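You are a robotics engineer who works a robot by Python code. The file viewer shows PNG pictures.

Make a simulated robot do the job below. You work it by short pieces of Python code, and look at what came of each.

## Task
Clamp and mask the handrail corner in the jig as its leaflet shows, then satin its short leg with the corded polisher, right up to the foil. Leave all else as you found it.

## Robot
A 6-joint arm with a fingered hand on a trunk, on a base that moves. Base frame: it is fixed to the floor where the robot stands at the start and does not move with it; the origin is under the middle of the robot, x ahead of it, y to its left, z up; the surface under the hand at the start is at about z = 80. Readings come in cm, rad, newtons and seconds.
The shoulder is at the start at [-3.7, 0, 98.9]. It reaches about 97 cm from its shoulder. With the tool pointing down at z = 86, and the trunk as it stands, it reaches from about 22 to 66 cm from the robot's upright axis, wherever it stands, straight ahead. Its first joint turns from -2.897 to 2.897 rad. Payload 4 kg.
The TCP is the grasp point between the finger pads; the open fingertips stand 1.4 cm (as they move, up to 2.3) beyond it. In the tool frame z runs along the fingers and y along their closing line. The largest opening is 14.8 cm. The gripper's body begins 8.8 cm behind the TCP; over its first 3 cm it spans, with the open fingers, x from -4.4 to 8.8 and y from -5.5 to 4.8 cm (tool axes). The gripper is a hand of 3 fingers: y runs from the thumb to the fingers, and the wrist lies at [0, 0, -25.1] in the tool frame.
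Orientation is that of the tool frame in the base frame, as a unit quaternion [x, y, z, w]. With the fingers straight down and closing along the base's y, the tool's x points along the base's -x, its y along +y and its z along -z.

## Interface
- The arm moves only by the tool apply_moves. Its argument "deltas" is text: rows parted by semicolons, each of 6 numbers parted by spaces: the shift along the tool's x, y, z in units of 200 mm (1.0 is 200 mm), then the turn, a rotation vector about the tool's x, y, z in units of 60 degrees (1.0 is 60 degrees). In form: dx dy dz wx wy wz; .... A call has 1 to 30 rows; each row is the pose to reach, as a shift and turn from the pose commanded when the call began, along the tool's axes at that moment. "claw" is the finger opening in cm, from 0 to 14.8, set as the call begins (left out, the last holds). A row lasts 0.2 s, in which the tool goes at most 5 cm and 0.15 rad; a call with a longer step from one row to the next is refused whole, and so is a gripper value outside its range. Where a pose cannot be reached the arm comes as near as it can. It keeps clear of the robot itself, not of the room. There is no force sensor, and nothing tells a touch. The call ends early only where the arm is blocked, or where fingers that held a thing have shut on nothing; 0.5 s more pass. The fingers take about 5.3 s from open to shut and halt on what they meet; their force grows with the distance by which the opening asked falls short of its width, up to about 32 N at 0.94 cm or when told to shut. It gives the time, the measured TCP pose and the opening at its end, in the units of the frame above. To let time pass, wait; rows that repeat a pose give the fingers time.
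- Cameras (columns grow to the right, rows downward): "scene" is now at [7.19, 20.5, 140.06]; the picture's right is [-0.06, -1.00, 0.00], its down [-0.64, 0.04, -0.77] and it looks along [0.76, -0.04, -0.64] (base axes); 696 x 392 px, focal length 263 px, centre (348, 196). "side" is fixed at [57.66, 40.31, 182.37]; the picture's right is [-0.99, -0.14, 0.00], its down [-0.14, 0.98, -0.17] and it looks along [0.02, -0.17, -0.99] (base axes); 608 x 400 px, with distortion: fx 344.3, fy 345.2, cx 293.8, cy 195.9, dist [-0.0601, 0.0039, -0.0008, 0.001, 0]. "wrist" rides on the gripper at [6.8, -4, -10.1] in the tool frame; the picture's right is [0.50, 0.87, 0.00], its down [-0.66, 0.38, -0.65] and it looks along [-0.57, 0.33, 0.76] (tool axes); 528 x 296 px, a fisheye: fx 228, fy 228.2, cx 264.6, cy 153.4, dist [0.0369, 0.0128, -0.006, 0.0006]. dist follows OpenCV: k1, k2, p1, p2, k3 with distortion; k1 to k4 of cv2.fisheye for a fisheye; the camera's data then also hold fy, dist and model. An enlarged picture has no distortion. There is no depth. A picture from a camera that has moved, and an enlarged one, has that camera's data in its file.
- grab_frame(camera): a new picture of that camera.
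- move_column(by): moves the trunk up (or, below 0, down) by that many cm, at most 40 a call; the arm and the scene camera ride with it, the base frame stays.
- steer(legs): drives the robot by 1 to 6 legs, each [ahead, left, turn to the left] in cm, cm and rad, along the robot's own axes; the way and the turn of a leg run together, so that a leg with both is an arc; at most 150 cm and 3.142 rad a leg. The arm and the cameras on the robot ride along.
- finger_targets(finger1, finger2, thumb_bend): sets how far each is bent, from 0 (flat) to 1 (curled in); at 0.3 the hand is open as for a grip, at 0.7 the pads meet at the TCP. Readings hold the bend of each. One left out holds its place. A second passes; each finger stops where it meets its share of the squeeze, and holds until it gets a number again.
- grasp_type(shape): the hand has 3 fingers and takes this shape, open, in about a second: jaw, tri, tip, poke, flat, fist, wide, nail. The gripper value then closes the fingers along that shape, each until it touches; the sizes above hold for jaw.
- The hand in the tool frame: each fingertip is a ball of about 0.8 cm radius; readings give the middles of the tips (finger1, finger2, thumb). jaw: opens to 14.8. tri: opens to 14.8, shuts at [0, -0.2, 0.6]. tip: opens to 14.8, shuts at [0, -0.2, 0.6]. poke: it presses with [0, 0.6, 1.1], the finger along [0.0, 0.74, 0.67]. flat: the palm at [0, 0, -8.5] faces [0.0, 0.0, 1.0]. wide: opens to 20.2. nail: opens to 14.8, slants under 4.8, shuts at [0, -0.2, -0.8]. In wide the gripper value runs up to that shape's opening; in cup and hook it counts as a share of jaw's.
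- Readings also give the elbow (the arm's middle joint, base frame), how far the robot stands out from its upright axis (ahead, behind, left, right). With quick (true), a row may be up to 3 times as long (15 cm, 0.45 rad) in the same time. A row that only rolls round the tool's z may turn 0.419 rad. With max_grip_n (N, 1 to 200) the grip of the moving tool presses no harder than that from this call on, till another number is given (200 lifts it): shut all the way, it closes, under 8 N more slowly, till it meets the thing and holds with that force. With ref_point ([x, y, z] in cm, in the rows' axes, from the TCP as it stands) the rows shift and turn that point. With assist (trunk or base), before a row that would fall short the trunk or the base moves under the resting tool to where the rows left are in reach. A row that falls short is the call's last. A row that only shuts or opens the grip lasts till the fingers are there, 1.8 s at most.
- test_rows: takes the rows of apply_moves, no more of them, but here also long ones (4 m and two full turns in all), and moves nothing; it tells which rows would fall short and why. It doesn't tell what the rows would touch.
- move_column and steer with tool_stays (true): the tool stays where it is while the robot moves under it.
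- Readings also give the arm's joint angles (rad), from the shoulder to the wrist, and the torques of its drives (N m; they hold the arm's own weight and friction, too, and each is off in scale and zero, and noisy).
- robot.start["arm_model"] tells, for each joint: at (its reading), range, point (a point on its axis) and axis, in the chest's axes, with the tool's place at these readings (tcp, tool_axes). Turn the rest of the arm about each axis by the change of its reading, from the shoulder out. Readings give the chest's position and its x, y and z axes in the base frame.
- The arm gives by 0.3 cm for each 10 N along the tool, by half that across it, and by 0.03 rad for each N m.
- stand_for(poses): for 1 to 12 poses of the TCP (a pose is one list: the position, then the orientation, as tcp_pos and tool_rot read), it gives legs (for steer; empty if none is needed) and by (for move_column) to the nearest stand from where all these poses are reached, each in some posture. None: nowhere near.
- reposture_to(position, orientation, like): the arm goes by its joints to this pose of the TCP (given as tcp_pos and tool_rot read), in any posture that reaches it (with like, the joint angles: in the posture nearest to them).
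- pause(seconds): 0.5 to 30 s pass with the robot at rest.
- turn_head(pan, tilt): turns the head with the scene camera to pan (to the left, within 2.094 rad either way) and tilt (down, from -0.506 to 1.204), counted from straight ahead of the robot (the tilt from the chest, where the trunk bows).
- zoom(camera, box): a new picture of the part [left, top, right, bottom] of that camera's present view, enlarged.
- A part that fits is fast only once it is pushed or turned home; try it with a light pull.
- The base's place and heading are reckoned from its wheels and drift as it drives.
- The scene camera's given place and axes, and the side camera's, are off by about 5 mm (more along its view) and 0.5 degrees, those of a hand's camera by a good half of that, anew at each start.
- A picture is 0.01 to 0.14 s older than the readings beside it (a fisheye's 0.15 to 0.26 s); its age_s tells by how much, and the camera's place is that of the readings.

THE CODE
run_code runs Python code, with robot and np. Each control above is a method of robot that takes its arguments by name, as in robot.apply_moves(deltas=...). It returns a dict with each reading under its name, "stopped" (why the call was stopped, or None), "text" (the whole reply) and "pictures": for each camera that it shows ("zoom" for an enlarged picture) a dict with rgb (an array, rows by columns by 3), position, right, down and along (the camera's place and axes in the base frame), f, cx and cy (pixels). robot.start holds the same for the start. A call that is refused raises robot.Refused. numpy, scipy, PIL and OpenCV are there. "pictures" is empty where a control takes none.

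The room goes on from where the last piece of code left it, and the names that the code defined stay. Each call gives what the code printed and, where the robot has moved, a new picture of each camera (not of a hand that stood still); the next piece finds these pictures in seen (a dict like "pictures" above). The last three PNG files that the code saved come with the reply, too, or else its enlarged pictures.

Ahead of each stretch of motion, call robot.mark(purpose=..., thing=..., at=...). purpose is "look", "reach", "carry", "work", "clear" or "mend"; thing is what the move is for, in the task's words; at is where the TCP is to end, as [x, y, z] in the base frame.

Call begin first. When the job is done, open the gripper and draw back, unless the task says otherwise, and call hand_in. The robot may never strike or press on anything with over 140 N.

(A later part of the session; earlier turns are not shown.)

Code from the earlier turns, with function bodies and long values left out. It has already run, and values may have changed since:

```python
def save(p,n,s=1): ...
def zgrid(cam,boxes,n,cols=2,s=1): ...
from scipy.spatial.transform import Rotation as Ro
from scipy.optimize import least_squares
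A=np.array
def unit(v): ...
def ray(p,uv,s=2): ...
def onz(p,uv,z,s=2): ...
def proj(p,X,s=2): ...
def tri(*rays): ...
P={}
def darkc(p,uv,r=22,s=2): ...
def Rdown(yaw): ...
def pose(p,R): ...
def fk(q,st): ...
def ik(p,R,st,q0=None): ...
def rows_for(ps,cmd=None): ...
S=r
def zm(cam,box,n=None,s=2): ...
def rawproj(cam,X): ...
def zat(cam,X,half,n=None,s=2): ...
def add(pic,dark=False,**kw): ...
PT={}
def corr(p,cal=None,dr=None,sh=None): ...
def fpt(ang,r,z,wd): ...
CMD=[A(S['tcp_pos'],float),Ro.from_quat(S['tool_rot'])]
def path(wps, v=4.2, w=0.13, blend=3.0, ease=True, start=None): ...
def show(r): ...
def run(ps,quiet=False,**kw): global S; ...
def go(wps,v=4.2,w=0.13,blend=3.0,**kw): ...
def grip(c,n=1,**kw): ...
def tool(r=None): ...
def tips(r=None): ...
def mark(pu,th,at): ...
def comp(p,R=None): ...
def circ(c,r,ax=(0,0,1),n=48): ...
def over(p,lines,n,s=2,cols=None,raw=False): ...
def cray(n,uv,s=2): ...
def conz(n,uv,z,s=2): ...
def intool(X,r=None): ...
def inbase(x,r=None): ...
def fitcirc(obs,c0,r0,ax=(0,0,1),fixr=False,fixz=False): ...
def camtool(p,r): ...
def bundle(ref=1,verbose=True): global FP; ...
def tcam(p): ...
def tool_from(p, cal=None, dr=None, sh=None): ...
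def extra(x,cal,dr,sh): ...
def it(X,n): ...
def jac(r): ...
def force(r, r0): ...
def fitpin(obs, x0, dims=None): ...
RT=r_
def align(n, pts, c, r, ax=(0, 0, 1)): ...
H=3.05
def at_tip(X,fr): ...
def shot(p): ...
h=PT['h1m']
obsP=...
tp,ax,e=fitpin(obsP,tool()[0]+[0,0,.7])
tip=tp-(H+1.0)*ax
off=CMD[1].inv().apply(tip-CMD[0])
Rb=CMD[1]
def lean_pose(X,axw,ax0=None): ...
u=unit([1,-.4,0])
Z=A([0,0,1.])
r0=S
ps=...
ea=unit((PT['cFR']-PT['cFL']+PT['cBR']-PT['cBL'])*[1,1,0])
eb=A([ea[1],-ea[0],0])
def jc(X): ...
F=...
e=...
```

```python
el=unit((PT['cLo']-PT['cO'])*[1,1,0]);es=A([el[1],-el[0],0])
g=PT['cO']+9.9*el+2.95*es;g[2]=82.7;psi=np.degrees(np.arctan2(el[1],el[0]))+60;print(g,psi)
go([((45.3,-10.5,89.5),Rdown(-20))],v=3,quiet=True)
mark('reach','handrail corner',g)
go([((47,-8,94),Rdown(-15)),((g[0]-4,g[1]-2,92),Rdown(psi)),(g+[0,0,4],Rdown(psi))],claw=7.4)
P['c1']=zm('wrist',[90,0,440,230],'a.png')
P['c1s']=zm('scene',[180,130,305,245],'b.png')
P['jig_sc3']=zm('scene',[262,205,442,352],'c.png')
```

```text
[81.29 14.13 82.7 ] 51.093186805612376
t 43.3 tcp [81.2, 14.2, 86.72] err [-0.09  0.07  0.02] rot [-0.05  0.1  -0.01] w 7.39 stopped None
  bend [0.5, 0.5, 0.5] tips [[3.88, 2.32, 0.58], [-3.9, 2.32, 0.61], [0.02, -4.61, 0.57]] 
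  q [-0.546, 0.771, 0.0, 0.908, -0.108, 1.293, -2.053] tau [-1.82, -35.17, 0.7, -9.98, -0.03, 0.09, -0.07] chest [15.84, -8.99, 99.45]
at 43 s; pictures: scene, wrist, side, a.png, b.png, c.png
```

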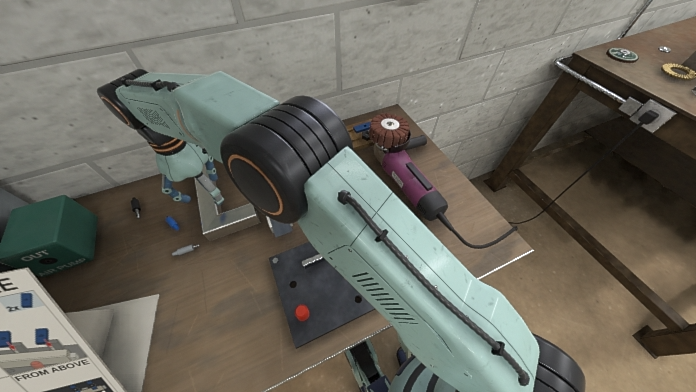

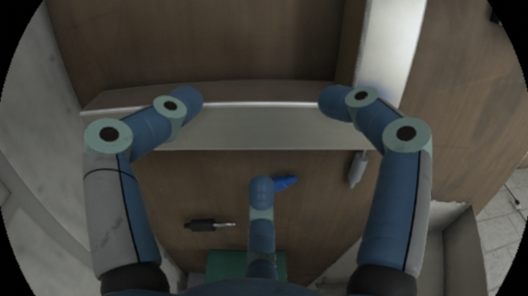

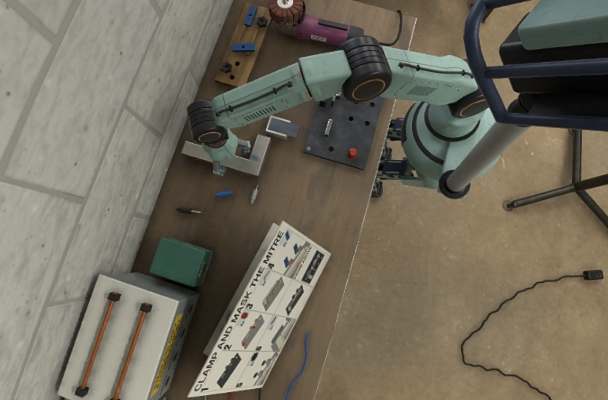

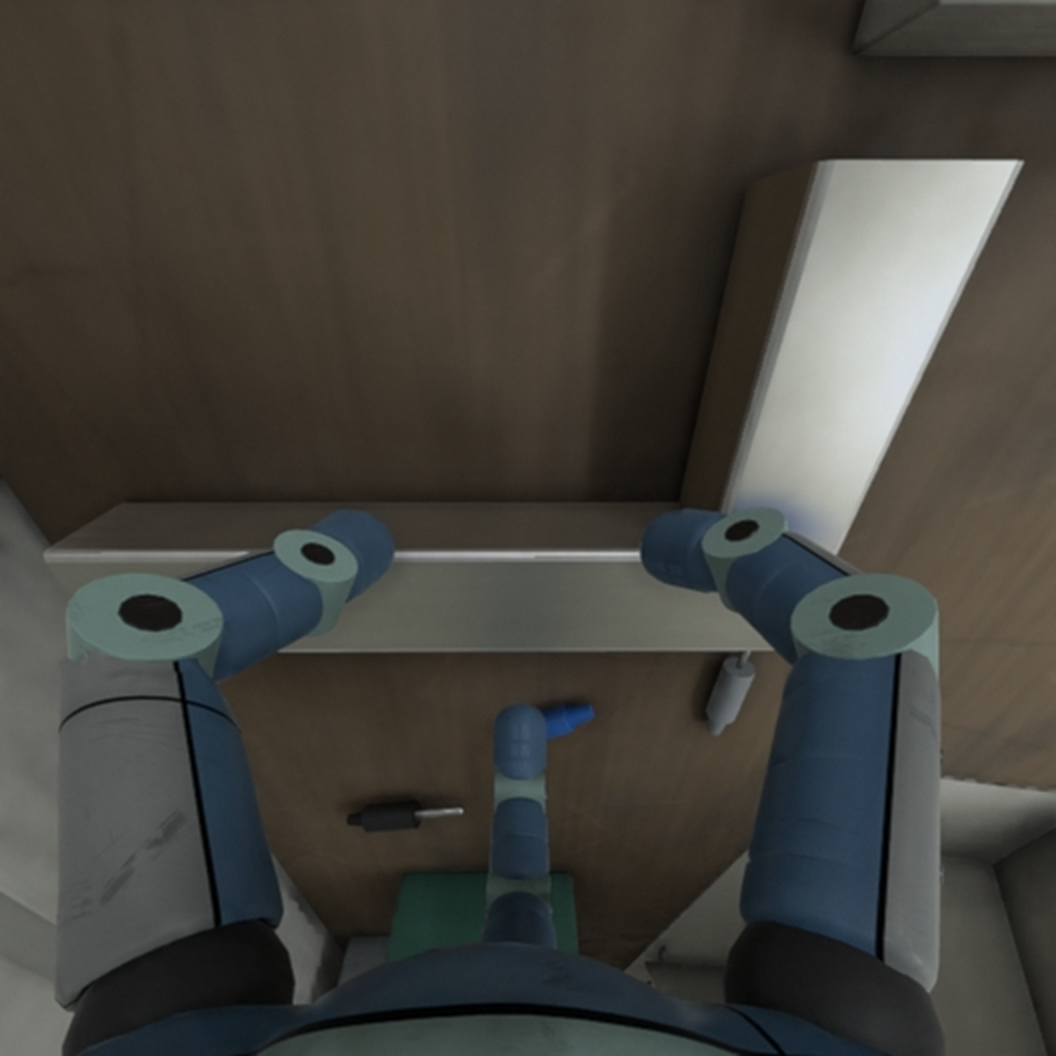

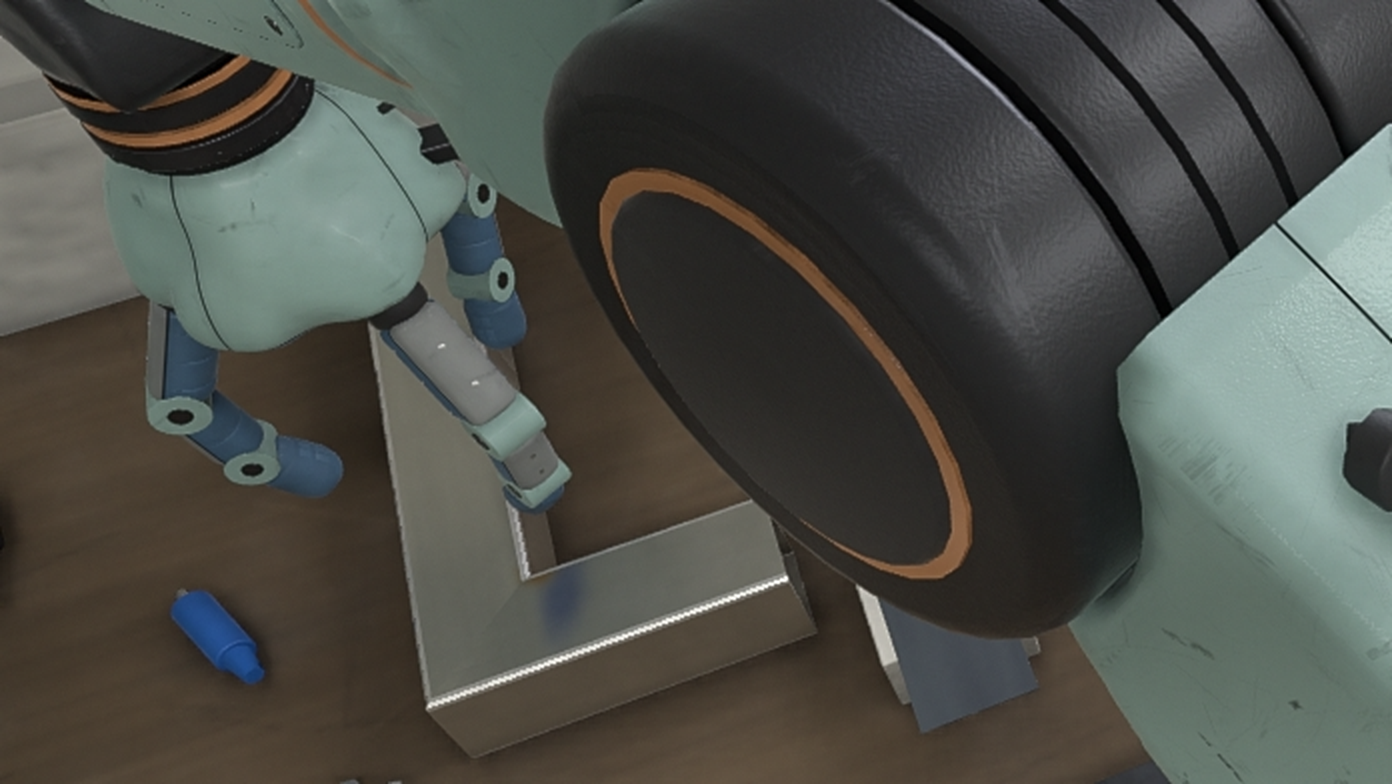

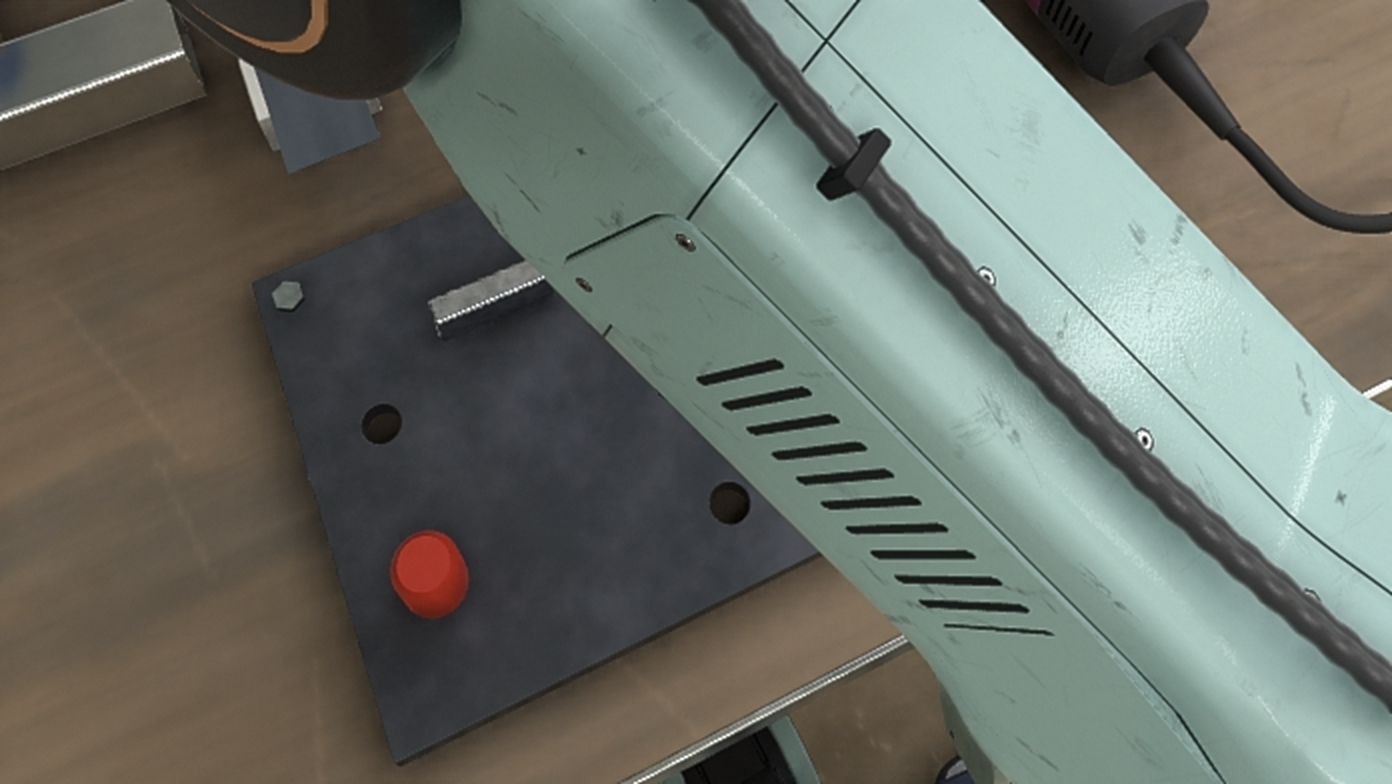

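```python
t_,R_=tool_from(P['c1'])
for n,uv,z in(('outer edge',(500,652),83.8),('inner edge',(500,551),83.7),('end',(44,557),83.8),('So',(1023,161),83.8),('Si',(819,161),83.8),('inner bottom',(500,502),80.0)):
    X=conz('c1',uv,z)-t_;print(n,X@el+9.9,X@es+2.95)
go([(g,Rdown(psi))],v=1.5)
r0=S
grip(0,max_grip_n=200)
mark('carry','handrail corner',[49,-4.5,84])
go([(g+[0,0,2.5],Rdown(psi))],v=1.0);print(force(S,r0))
P['c2']=zm('wrist',[70,0,460,230],'a.png')
P['c2s']=zm('scene',[180,130,305,245],'b.png')
P['c2d']=zm('side',[175,105,305,185],'c.png')
```

```text
outer edge 10.573164070998345 -0.024230207013970162
inner edge 10.445662577720594 3.932665013266848
end 24.366688908320235 3.7952570851326786
So 0.12354576287603969 12.23655795081418
Si 4.0536170127478695 12.223684966514906
inner bottom 10.574048575839338 3.9572689716471183
t 44.7 tcp [81.35, 14.16, 82.61] err [ 0.06  0.03 -0.09] rot [-0.05  0.1  -0.01] w 7.35 stopped None
  bend [0.5, 0.5, 0.5] tips [[3.87, 2.22, 0.61], [-3.9, 2.32, 0.61], [0.02, -4.61, 0.57]] 
  q [-0.539, 0.81, 0.0, 0.951, -0.11, 1.211, -2.051] tau [-1.55, -35.24, 0.49, -9.94, 0.01, 0.14, -0.03] chest [15.85, -8.98, 99.45]
t 47.7 tcp [81.16, 14.12, 82.57] err [-0.13 -0.01 -0.13] rot [0.26 0.25 0.19] w 4.19 stopped None
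  bend [0.73, 0.54, 0.6] tips [[1.15, -0.63, -0.27], [-2.91, 2.16, 0.65], [0.04, -1.95, 0.03]] 
  q [-0.538, 0.805, 0.0, 0.96, -0.105, 1.208, -2.056] tau [-1.82, -36.4, 0.59, -12.08, -0.13, 0.1, 0.04] chest [15.86, -8.98, 99.45]
t 49.2 tcp [81.2, 14.28, 85.1] err [-0.09  0.15 -0.1 ] rot [ 0.05  0.15 -0.01] w 4.07 stopped None
  bend [0.75, 0.54, 0.6] tips [[0.97, -0.81, -0.44], [-2.91, 2.16, 0.65], [0.0, -1.7, 0.01]] 
  q [-0.545, 0.784, 0.0, 0.925, -0.108, 1.262, -2.049] tau [-1.74, -39.77, 0.72, -13.53, -0.11, 0.28, -0.02] chest [15.89, -8.97, 99.45]
[2.01 0.29 6.85]
at 49 s; pictures: scene, wrist, side, a.png, b.png, c.png
```

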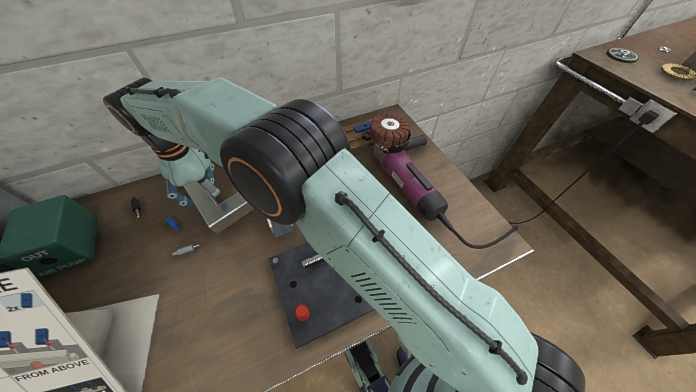

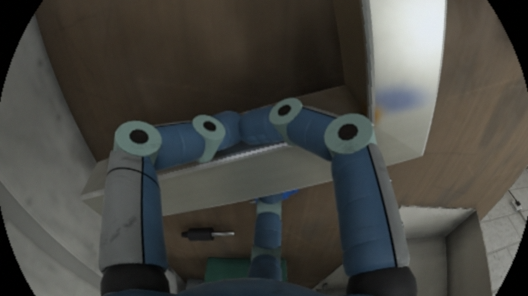

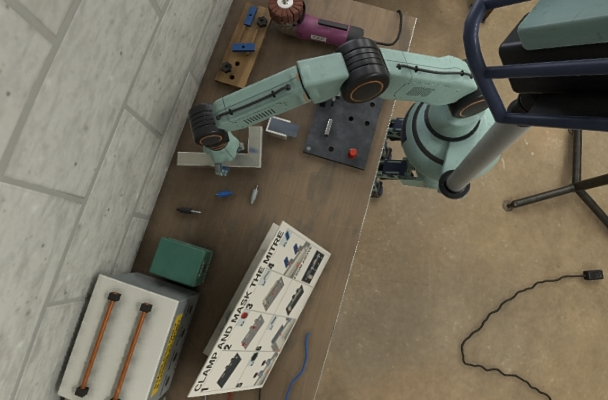

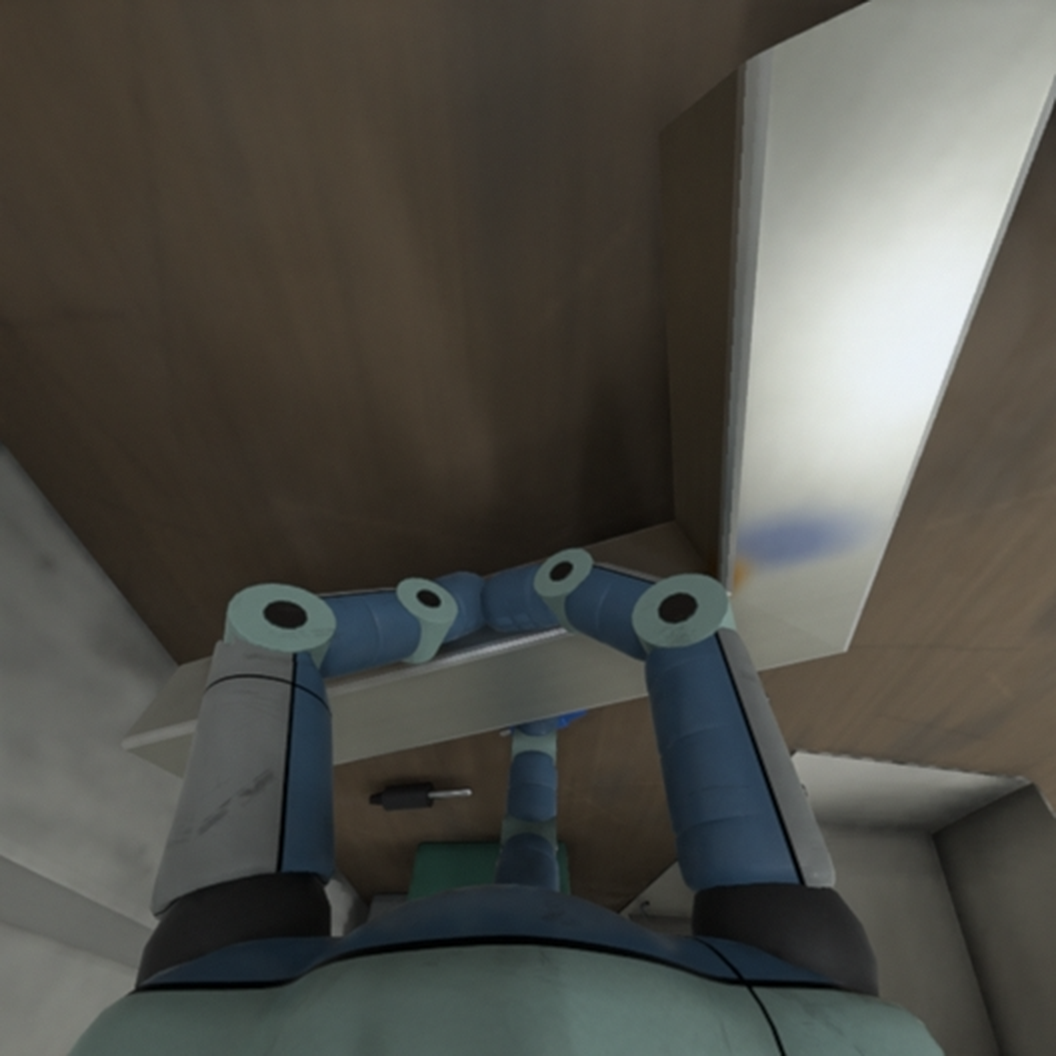

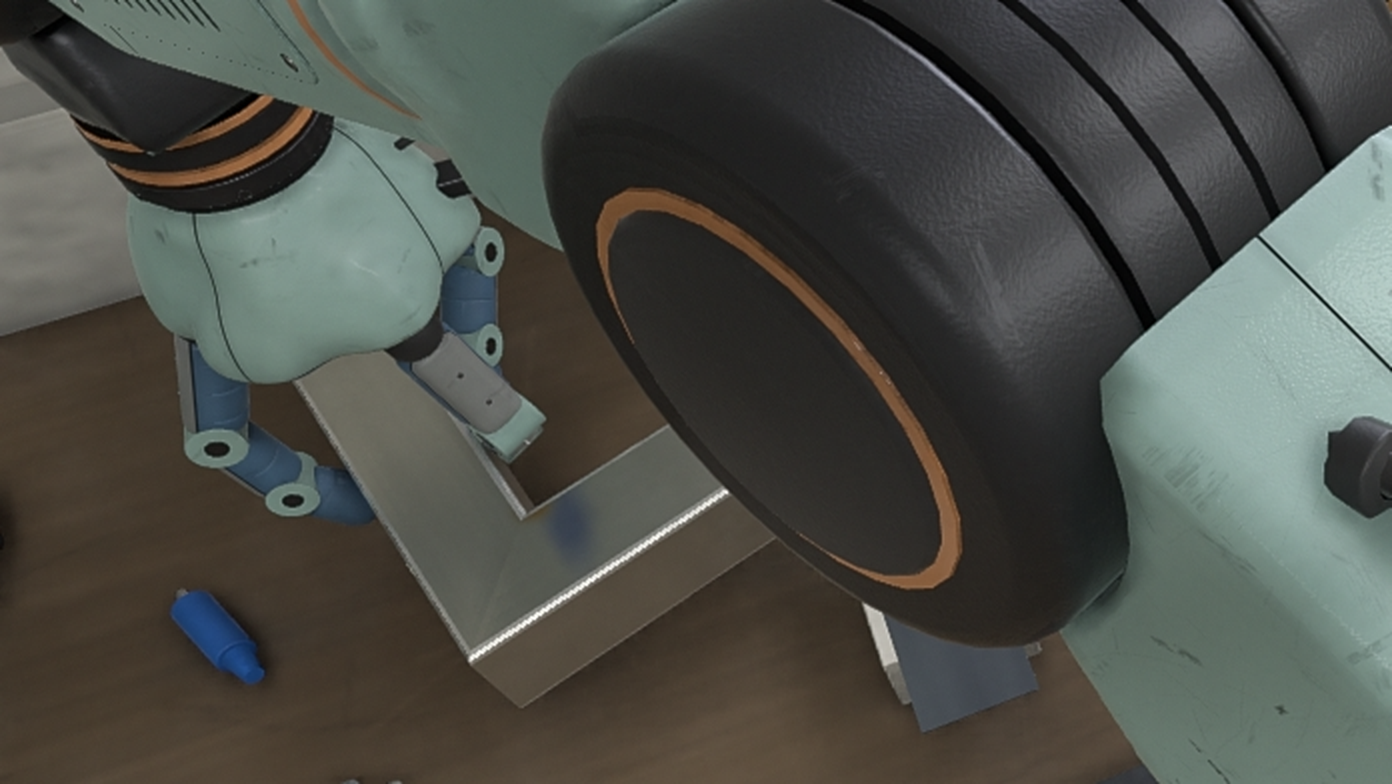

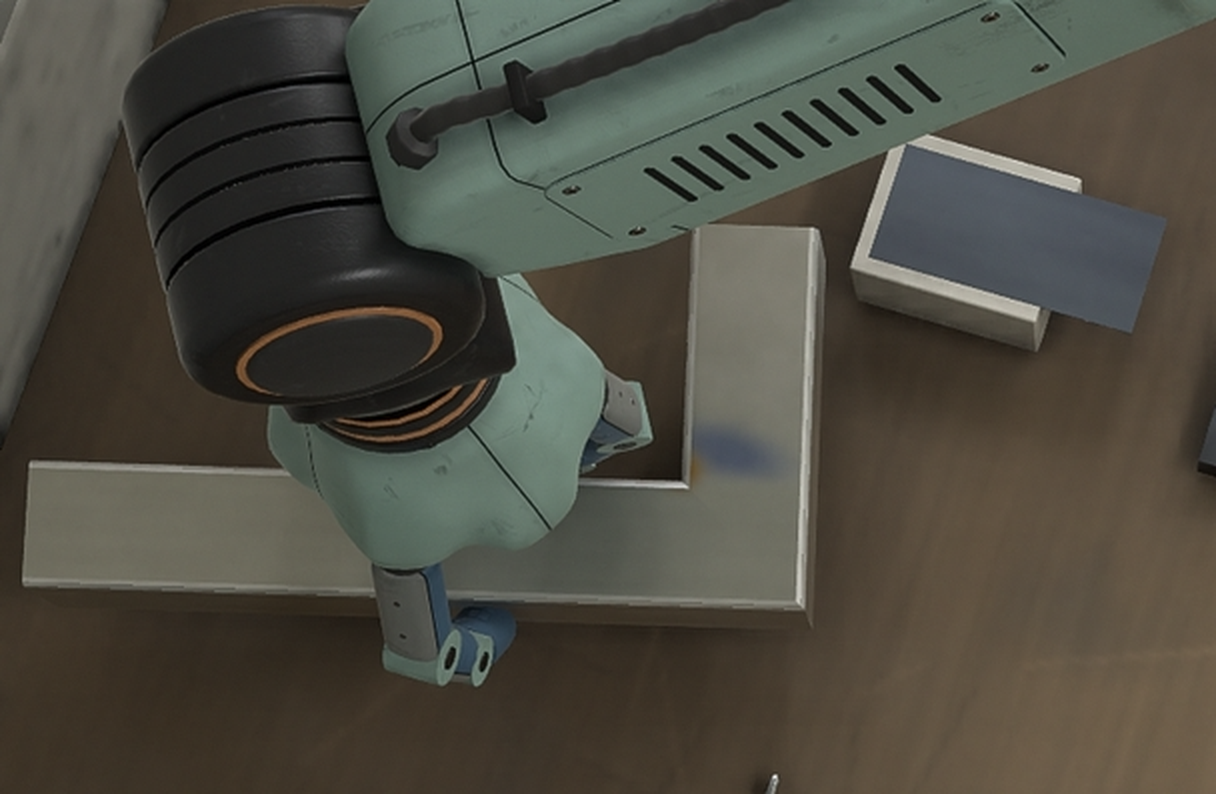

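```python
LL,LS=24.2,12.2
CM={'O':(.06,.06,3.94),'Lo':(LL,.06,3.94),'Li':(LL,3.94,3.94),'I':(3.94,3.94,3.94),'Si':(3.94,LS,3.94),'So':(.06,LS,3.94),'Ob':(.06,.06,.06),'Sob':(.06,LS,.06),'Sib':(3.94,LS,.06),'Ib':(3.94,3.94,.06),'Lib':(LL,3.94,.06),'Lob':(LL,.06,.06)}
CM={k:A(v)*[1,-1,1] for k,v in CM.items()}  # right-handed: x long leg, -y short leg
def fitpose(model,obs,t0,R0):
    def f(x):
        R=Ro.from_rotvec(x[3:])*R0
        return np.concatenate([proj(corr(P[n]),R.apply(model[k])+x[:3])-A(uv) for n,d in obs.items() for k,uv in d.items()])
    s=least_squares(f,np.r_[t0,0,0,0],loss='soft_l1',f_scale=3);print('res',np.round(s.fun,0))
    return s.x[:3],Ro.from_rotvec(s.x[3:])*R0
ct,cR=fitpose(CM,{'c2':dict(O=(849,650),Li=(121,745),Si=(745,63),Sib=(660,131),Ib=(674,521),Lib=(178,665)),'c2s':dict(O=(469,661),Ob=(521,708),I=(527,518)),'c2d':dict(O=(805,609),Lo=(23,584),Li=(29,461),So=(818,228),I=(685,483))},PT['cO']-[0,0,2],Ro.identity())
print(ct,cR.as_euler('ZYX',degrees=True))
for k in('Ob','Lob','Lib','Sob'):print(k,cR.apply(CM[k])+ct)
print(cR.inv().apply(tips()-ct))
```

```text
res [ -5.   2. -11.  -0.   9.   5.   0.  15.   0.   1.  -1.  -1.  11.  -2.  10.  -0.   8.  -4.   1. -11.   2.   1.   3.   2.  -4.  -5.  -1.  -9.]
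[71.37 16.08 82.05] [ 7.66 -2.26 -2.56]
Ob [71.43 16.03 82.11]
Lob [95.34 19.25 83.06]
Lib [95.85 15.4  83.24]
Sob [73.03  4.01 82.66]
[[ 9.49 -4.48  2.92]
 [10.22  0.39  2.02]
 [10.78 -4.44  2.42]]
at 49 s; pictures: none, as the robot has not moved
```

```python
a=zm('side',[175,105,305,185]);b=zm('wrist',[70,0,460,230]);c=zm('scene',[180,130,305,245])
def dif(a,b): return np.clip(128+2*(a['rgb'].astype(int)-b['rgb']),0,255).astype(np.uint8)
save(dif(a,P['c2d']),'a.png');save(dif(b,P['c2']),'b.png')
print(robot.grab_frame(camera='side')['text'])
for n in ('c1s','c2s','jig_sc3','cor_sc2'): print(P[n]['position'],np.round(P[n]['along'],4).tolist(),P[n]['f'],P[n]['cx'],P[n]['cy'])
def cedges(t,R):
    top=[(0,0),(LL,0),(LL,-4),(4,-4),(4,-LS),(0,-LS),(0,0)]
    return [R.apply([(x,y,z) for x,y in top])+t for z in (4,0)]
over(c,cedges(ct,cR),'c.png')
```

```text
taken
[ 30.33   6.92 138.  ] [0.4865, -0.3173, -0.814] 898.0 707.6 225.0
[ 30.4    6.94 137.99] [0.4861, -0.3174, -0.8142] 898.0 707.6 225.0
[ 30.33   6.92 138.  ] [0.4865, -0.3173, -0.814] 702.5 337.3 -24.0
[ 30.34   6.92 138.  ] [0.4865, -0.3172, -0.814] 1087.0 783.3 189.8
at 49 s; pictures: a.png, b.png, c.png
```

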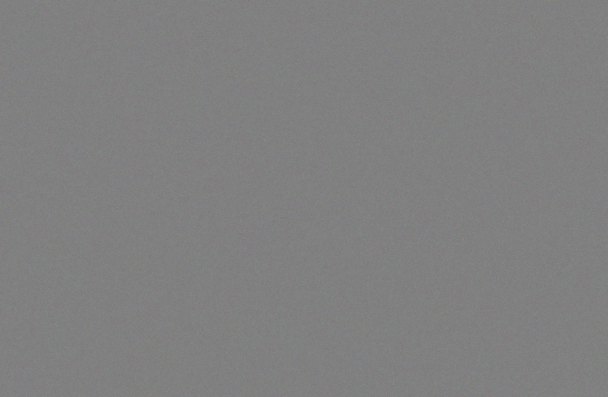

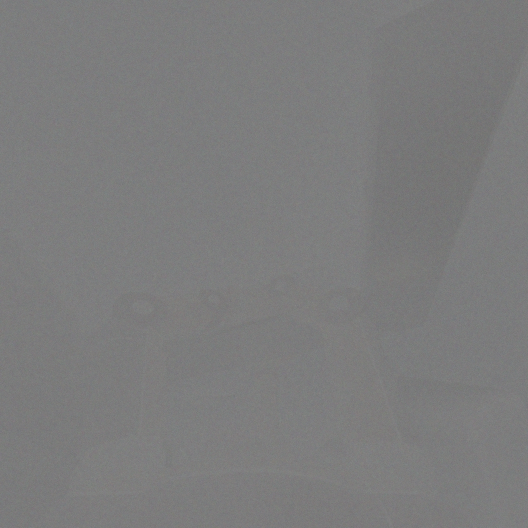

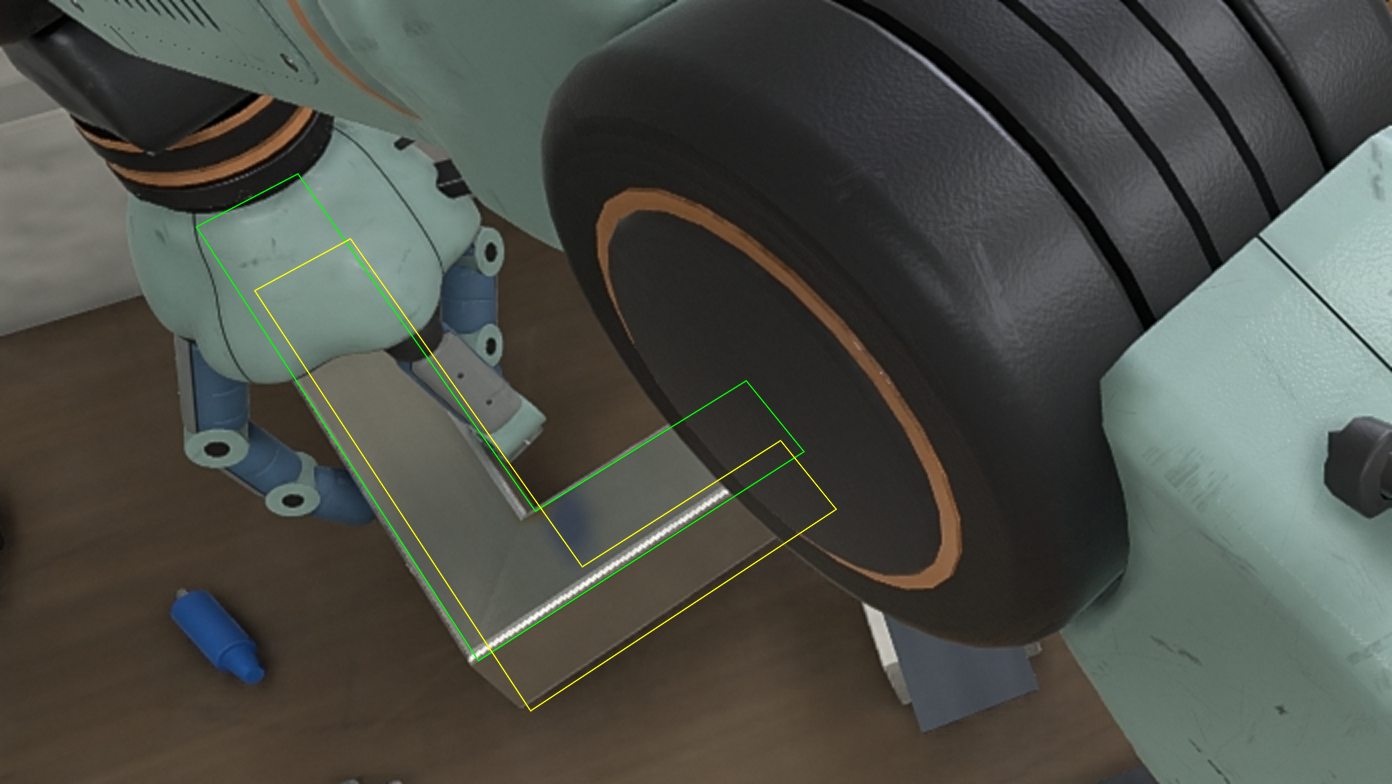

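```python
ct,cR=fitpose(CM,{'c2s':dict(O=(469,661),Ob=(521,708),I=(527,518)),'c2d':dict(O=(805,609),Lo=(23,584),Li=(29,461),So=(818,228),I=(685,483))},ct,cR);print(ct,cR.as_euler('ZYX',degrees=True))
ct2,cR2=fitpose(CM,{'c2':dict(O=(849,650),Li=(121,745),Si=(745,63),Sib=(660,131),Ib=(674,521),Lib=(178,665))},ct,cR);print(ct2,cR2.as_euler('ZYX',degrees=True))
def J(a,b,z=0): return PT['hB']+a*ea+b*eb+[0,0,z]
RJ=Ro.from_matrix(np.c_[ea,-eb,[0,0,1]])
def move_obj(t,R,t1,R1,cmd=None):
    p,Q=cmd or CMD;D=R1*R.inv();return (D.apply(p-t)+t1,D*Q)
ct=(ct+ct2)/2;cR=Ro.concatenate([cR,cR2]).mean()
T=move_obj(ct,cR,J(1.28,-8.5,7.5),RJ);print(T[0],(T[1]*Rdown(0).inv()).as_euler('ZYX',degrees=True))
go([(CMD[0]+[-1.5,-.5,6.5],Rdown(psi-8)),(T[0]+[6,3,.8],Ro.from_euler('z',8,degrees=True)*T[1]),T],v=3.2,w=.11)
P['c3']=zm('wrist',[70,0,460,230],'a.png')
P['c3s']=zm('scene',[262,205,442,352],'b.png')
P['c3d']=zm('side',[290,50,400,175],'c.png')
```

```text
res [-0.  2.  1.  2. -1. -2. -0. -2. -1. -0.  1. -0. -1.  1. -0. -2.]
[71.36 16.34 82.16] [ 6.95 -2.59 -3.59]
res [-4.  2. -0.  1.  3. -1. -4.  2. -0. -1.  5. -1.]
[71.38 15.85 82.14] [ 8.66 -1.25 -4.52]
[48.26 -3.97 91.03] [-55.48  -1.39   4.27]
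t 53.9 tcp [48.22, -3.91, 91.1] err [-0.04  0.06  0.07] rot [0.27 0.12 0.1 ] w 4.19 stopped None
  bend [0.75, 0.53, 0.61] tips [[0.69, -0.6, -0.32], [-3.64, 1.84, 0.8], [0.0, -1.7, 0.01]] 
  q [-0.382, -0.291, 0.0, 2.41, -0.094, 0.759, -0.323] tau [0.76, -11.48, 0.35, -11.05, 0.0, 0.06, -0.06] chest [15.87, -8.98, 99.45]
at 54 s; pictures: scene, wrist, side, a.png, b.png, c.png
```

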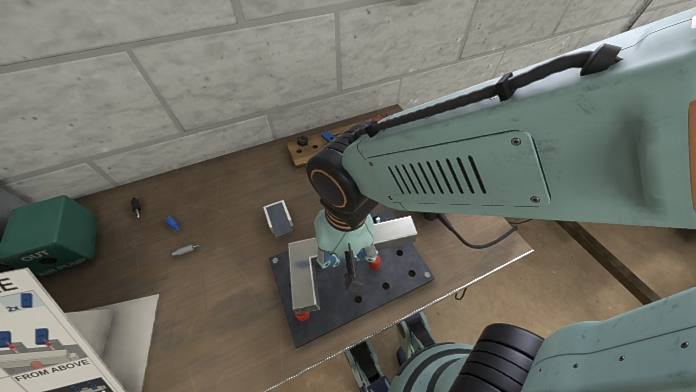

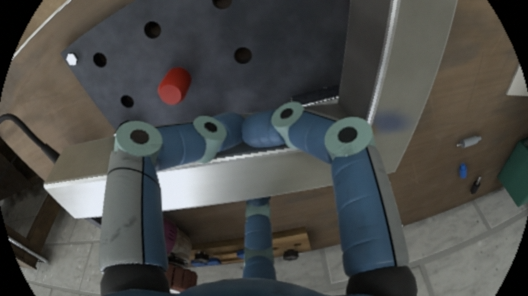

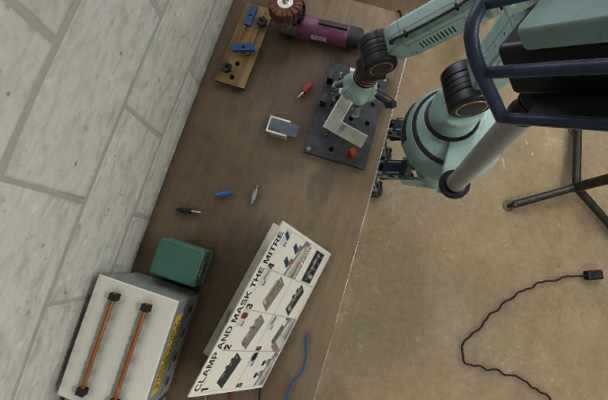

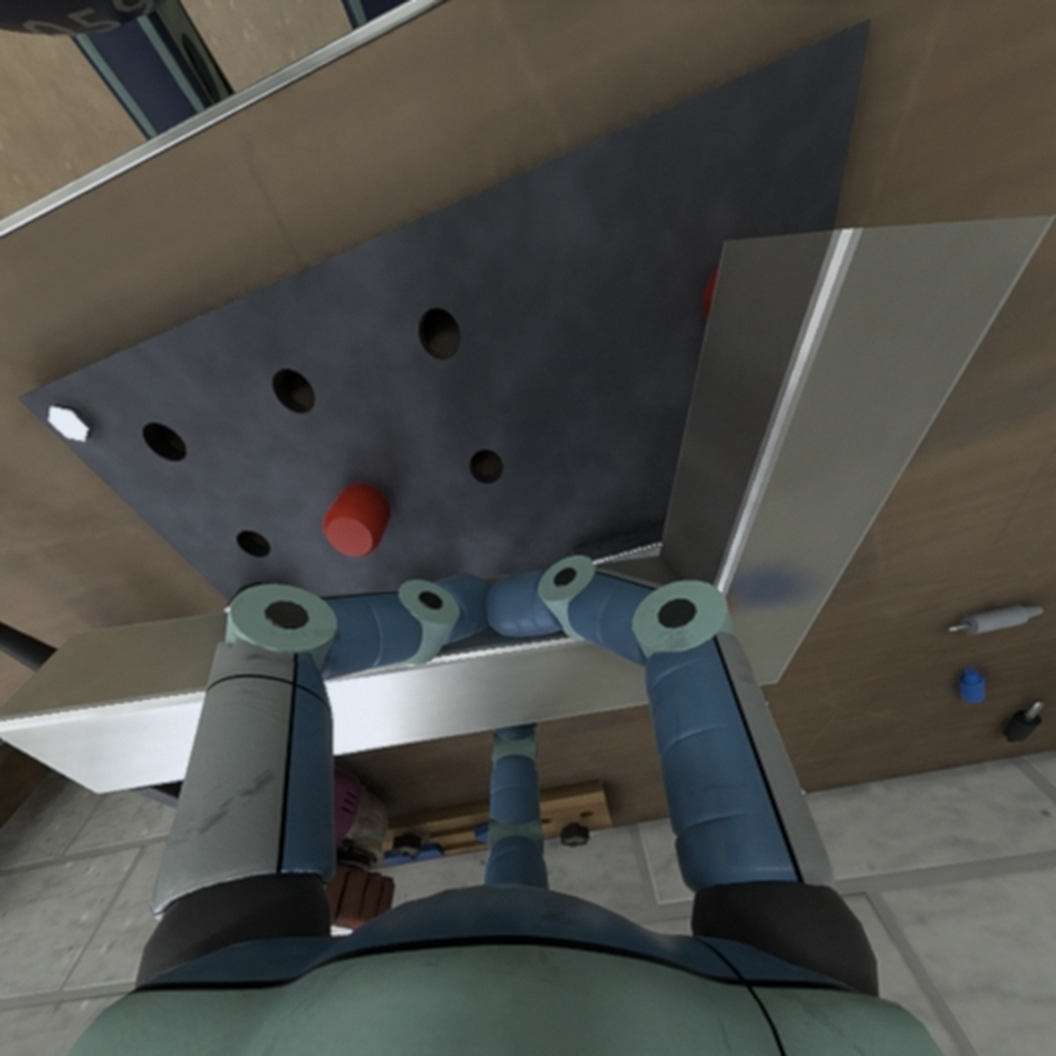

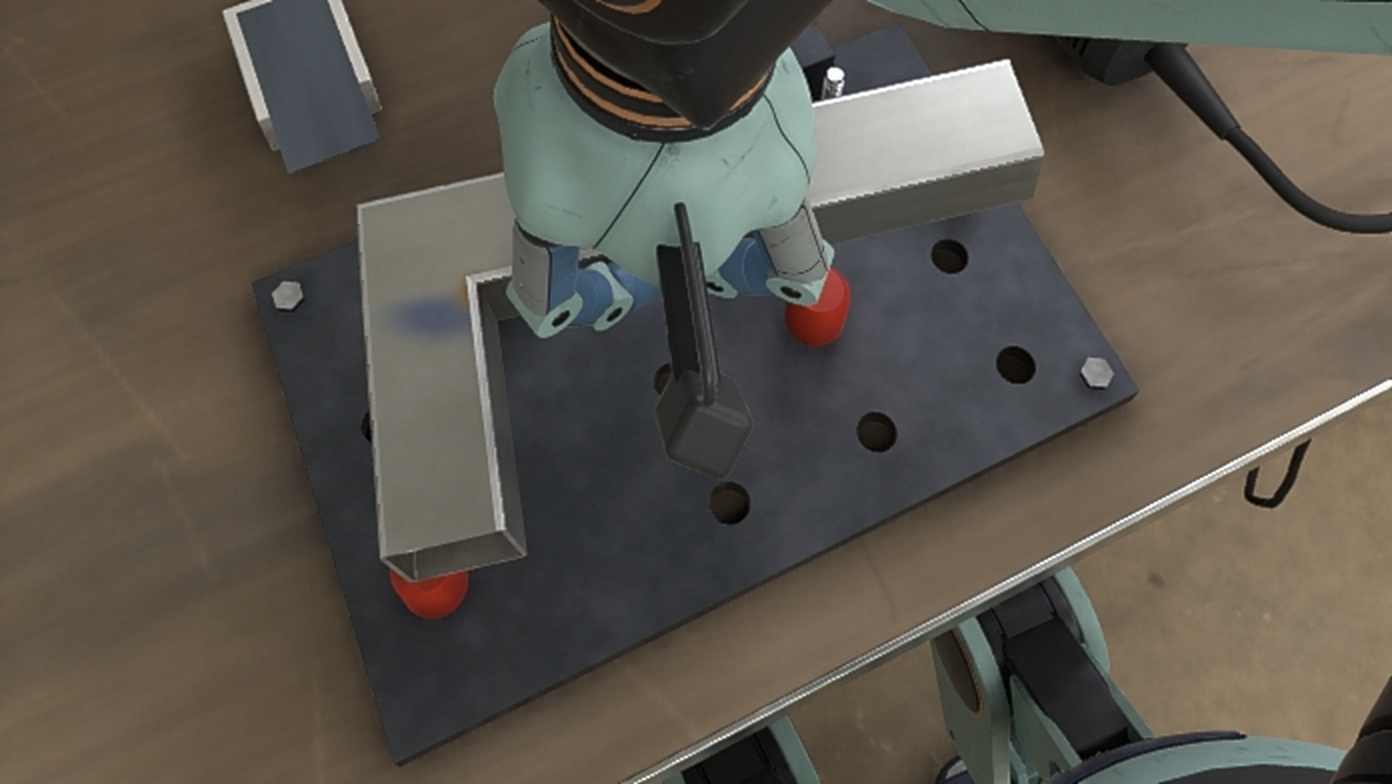

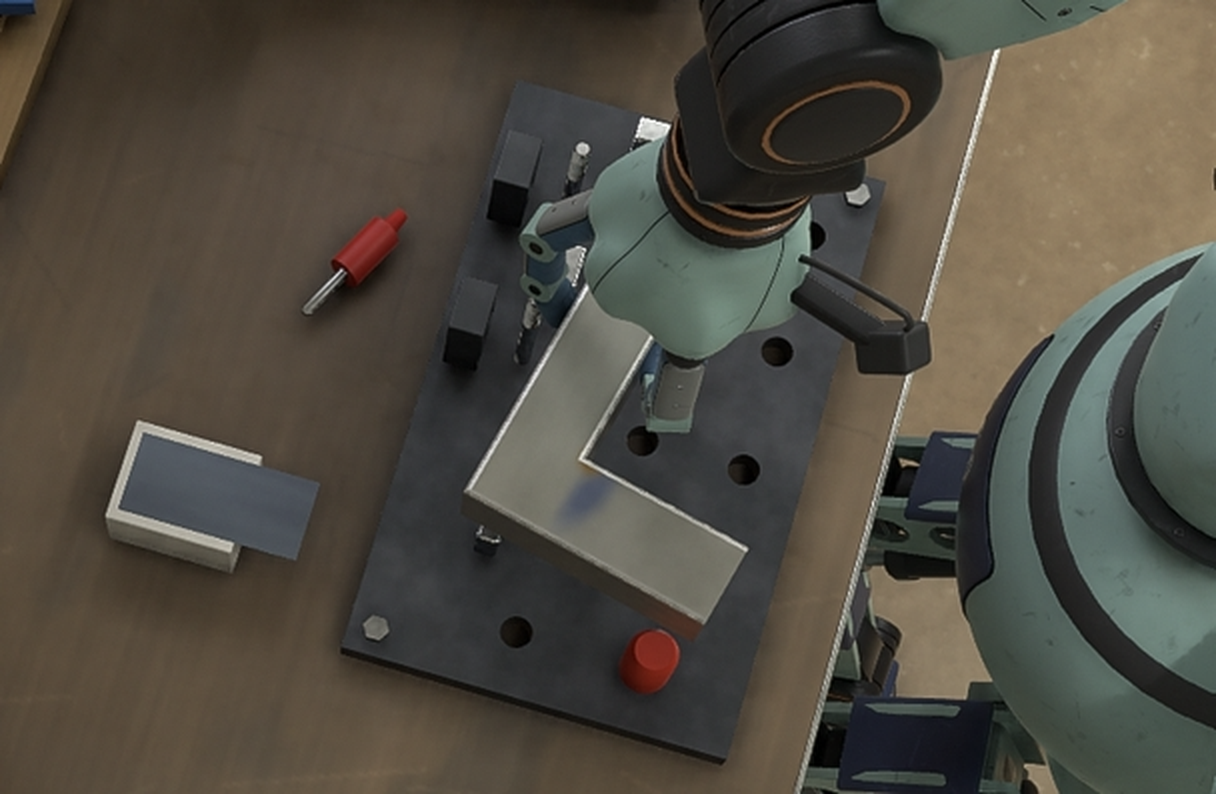

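```python
o3={'c3s':dict(O=(358,206),Lo=(1009,60),Li=(1043,154),Lib=(1034,197),I=(472,279),Si=(504,530),So=(382,557),Sib=(525,555)),'c3d':dict(O=(465,491),I=(581,457),Si=(747,548),So=(705,624)),'c3':dict(O=(779,683),Lo=(96,793),Si=(844,230),Sib=(724,241),Ib=(660,556),Lib=(66,637))}
def rel(t,R): print('jig',jc(t),'yaw,pitch,roll',(RJ.inv()*R).as_euler('ZYX',degrees=True),'z',[round(jc(R.apply(CM[k])+t)[2],2) for k in('Ob','Lob','Sob')])
ct,cR=fitpose(CM,{k:o3[k] for k in('c3s','c3d')},J(1.28,-8.5,7.5),RJ);rel(ct,cR)
rel(*fitpose(CM,{'c3':o3['c3']},ct,cR))
print(cR.inv().apply(tips()-ct))
a=zm('side',[290,50,400,175]);c=zm('scene',[262,205,442,352])
save(dif(a,P['c3d']),'a.png');over(c,cedges(ct,cR),'b.png')
```

```text
res [-1. -2. -1. -1.  2. -1. -1.  2.  2.  2. -0. -1. -1.  1.  2.  0. -1. -1.  2.  1. -0.  0. -2. -1.]
jig [  2.54 -10.66   6.42] yaw,pitch,roll [-13.59  -5.84   0.16] z [np.float64(6.48), np.float64(8.94), np.float64(6.45)]
res [-3.  1. -1.  5.  3. -1. -2.  0. -3. -1.  7. -3.]
jig [  2.59 -10.63   6.48] yaw,pitch,roll [-13.43  -6.08  -0.03] z [np.float64(6.55), np.float64(9.1), np.float64(6.55)]
[[ 9.95 -4.48  2.91]
 [10.11  0.54  2.03]
 [11.18 -4.48  2.39]]
at 54 s; pictures: a.png, b.png
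```

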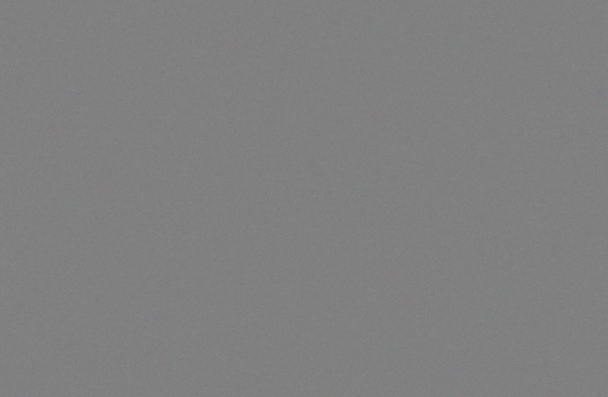

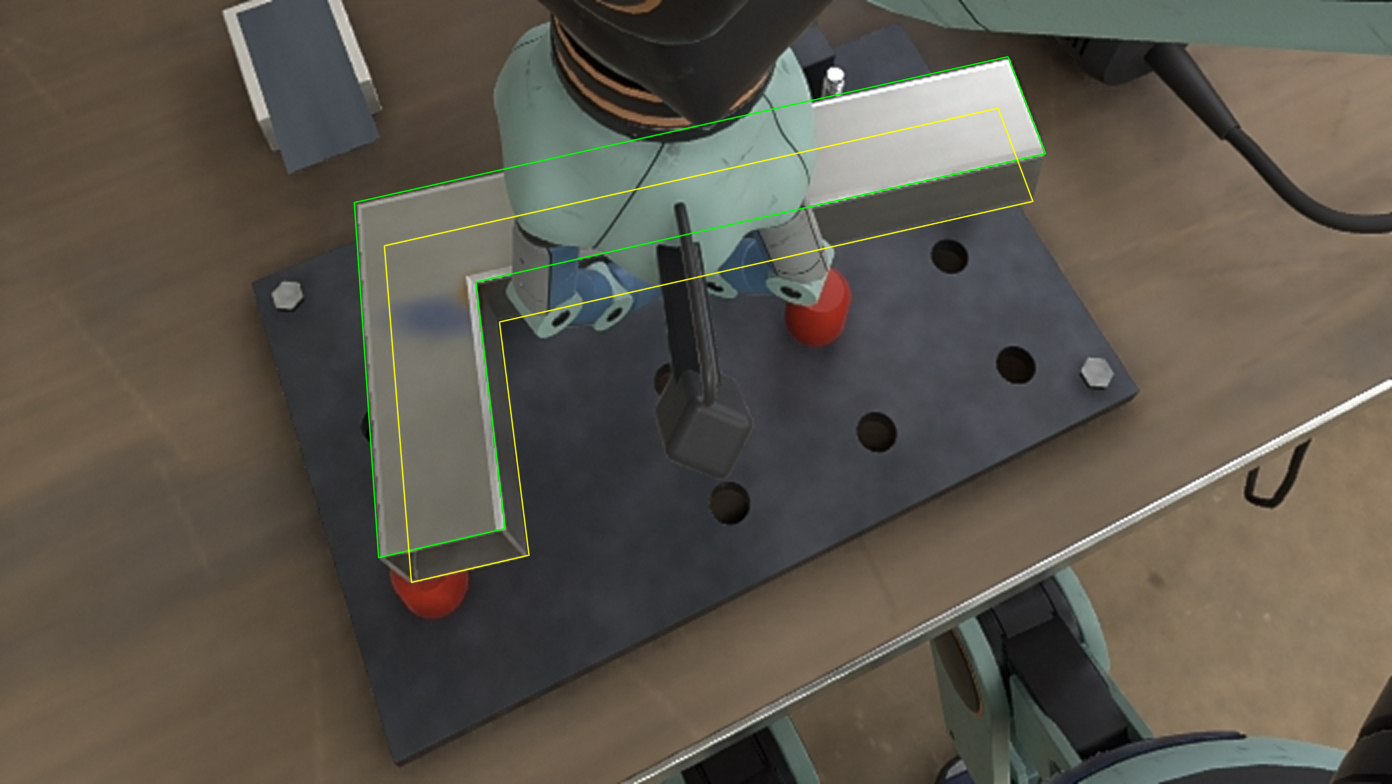

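```python
T1_=move_obj(ct,cR,J(1.28,-8.3,6.8),RJ);T=move_obj(ct,cR,J(1.28,-8.4,3.9),RJ)
go([T1_,T],v=.9,w=.035,blend=1)
def cpics(k):
    P[k]=zm('wrist',[70,0,460,230]);P[k+'s']=zm('scene',[275,205,425,335]);P[k+'d']=zm('side',[300,55,390,170])
cpics('c4')
ct,cR=J(1.28,-8.4,3.9),RJ
over(P['c4'],cedges(ct,cR),'a.png');over(P['c4s'],cedges(ct,cR)[:1],'b.png');over(P['c4d'],cedges(ct,cR)[:1],'c.png')
```

```text
t 56.8 tcp [48.02, -4.03, 87.55] err [-0.11  0.06  0.  ] rot [-0.06 -0.18  0.16] w 4.08 stopped None
  bend [0.74, 0.53, 0.61] tips [[0.78, -0.56, -0.41], [-3.5, 1.89, 0.69], [0.0, -1.52, -0.03]] 
  q [-0.255, -0.236, 0.0, 2.489, 0.145, 0.602, -0.862] tau [0.3, -12.23, 0.91, -10.09, 0.15, -0.05, 0.01] chest [15.87, -8.98, 99.45]
at 57 s; pictures: scene, wrist, side, a.png, b.png, c.png
```

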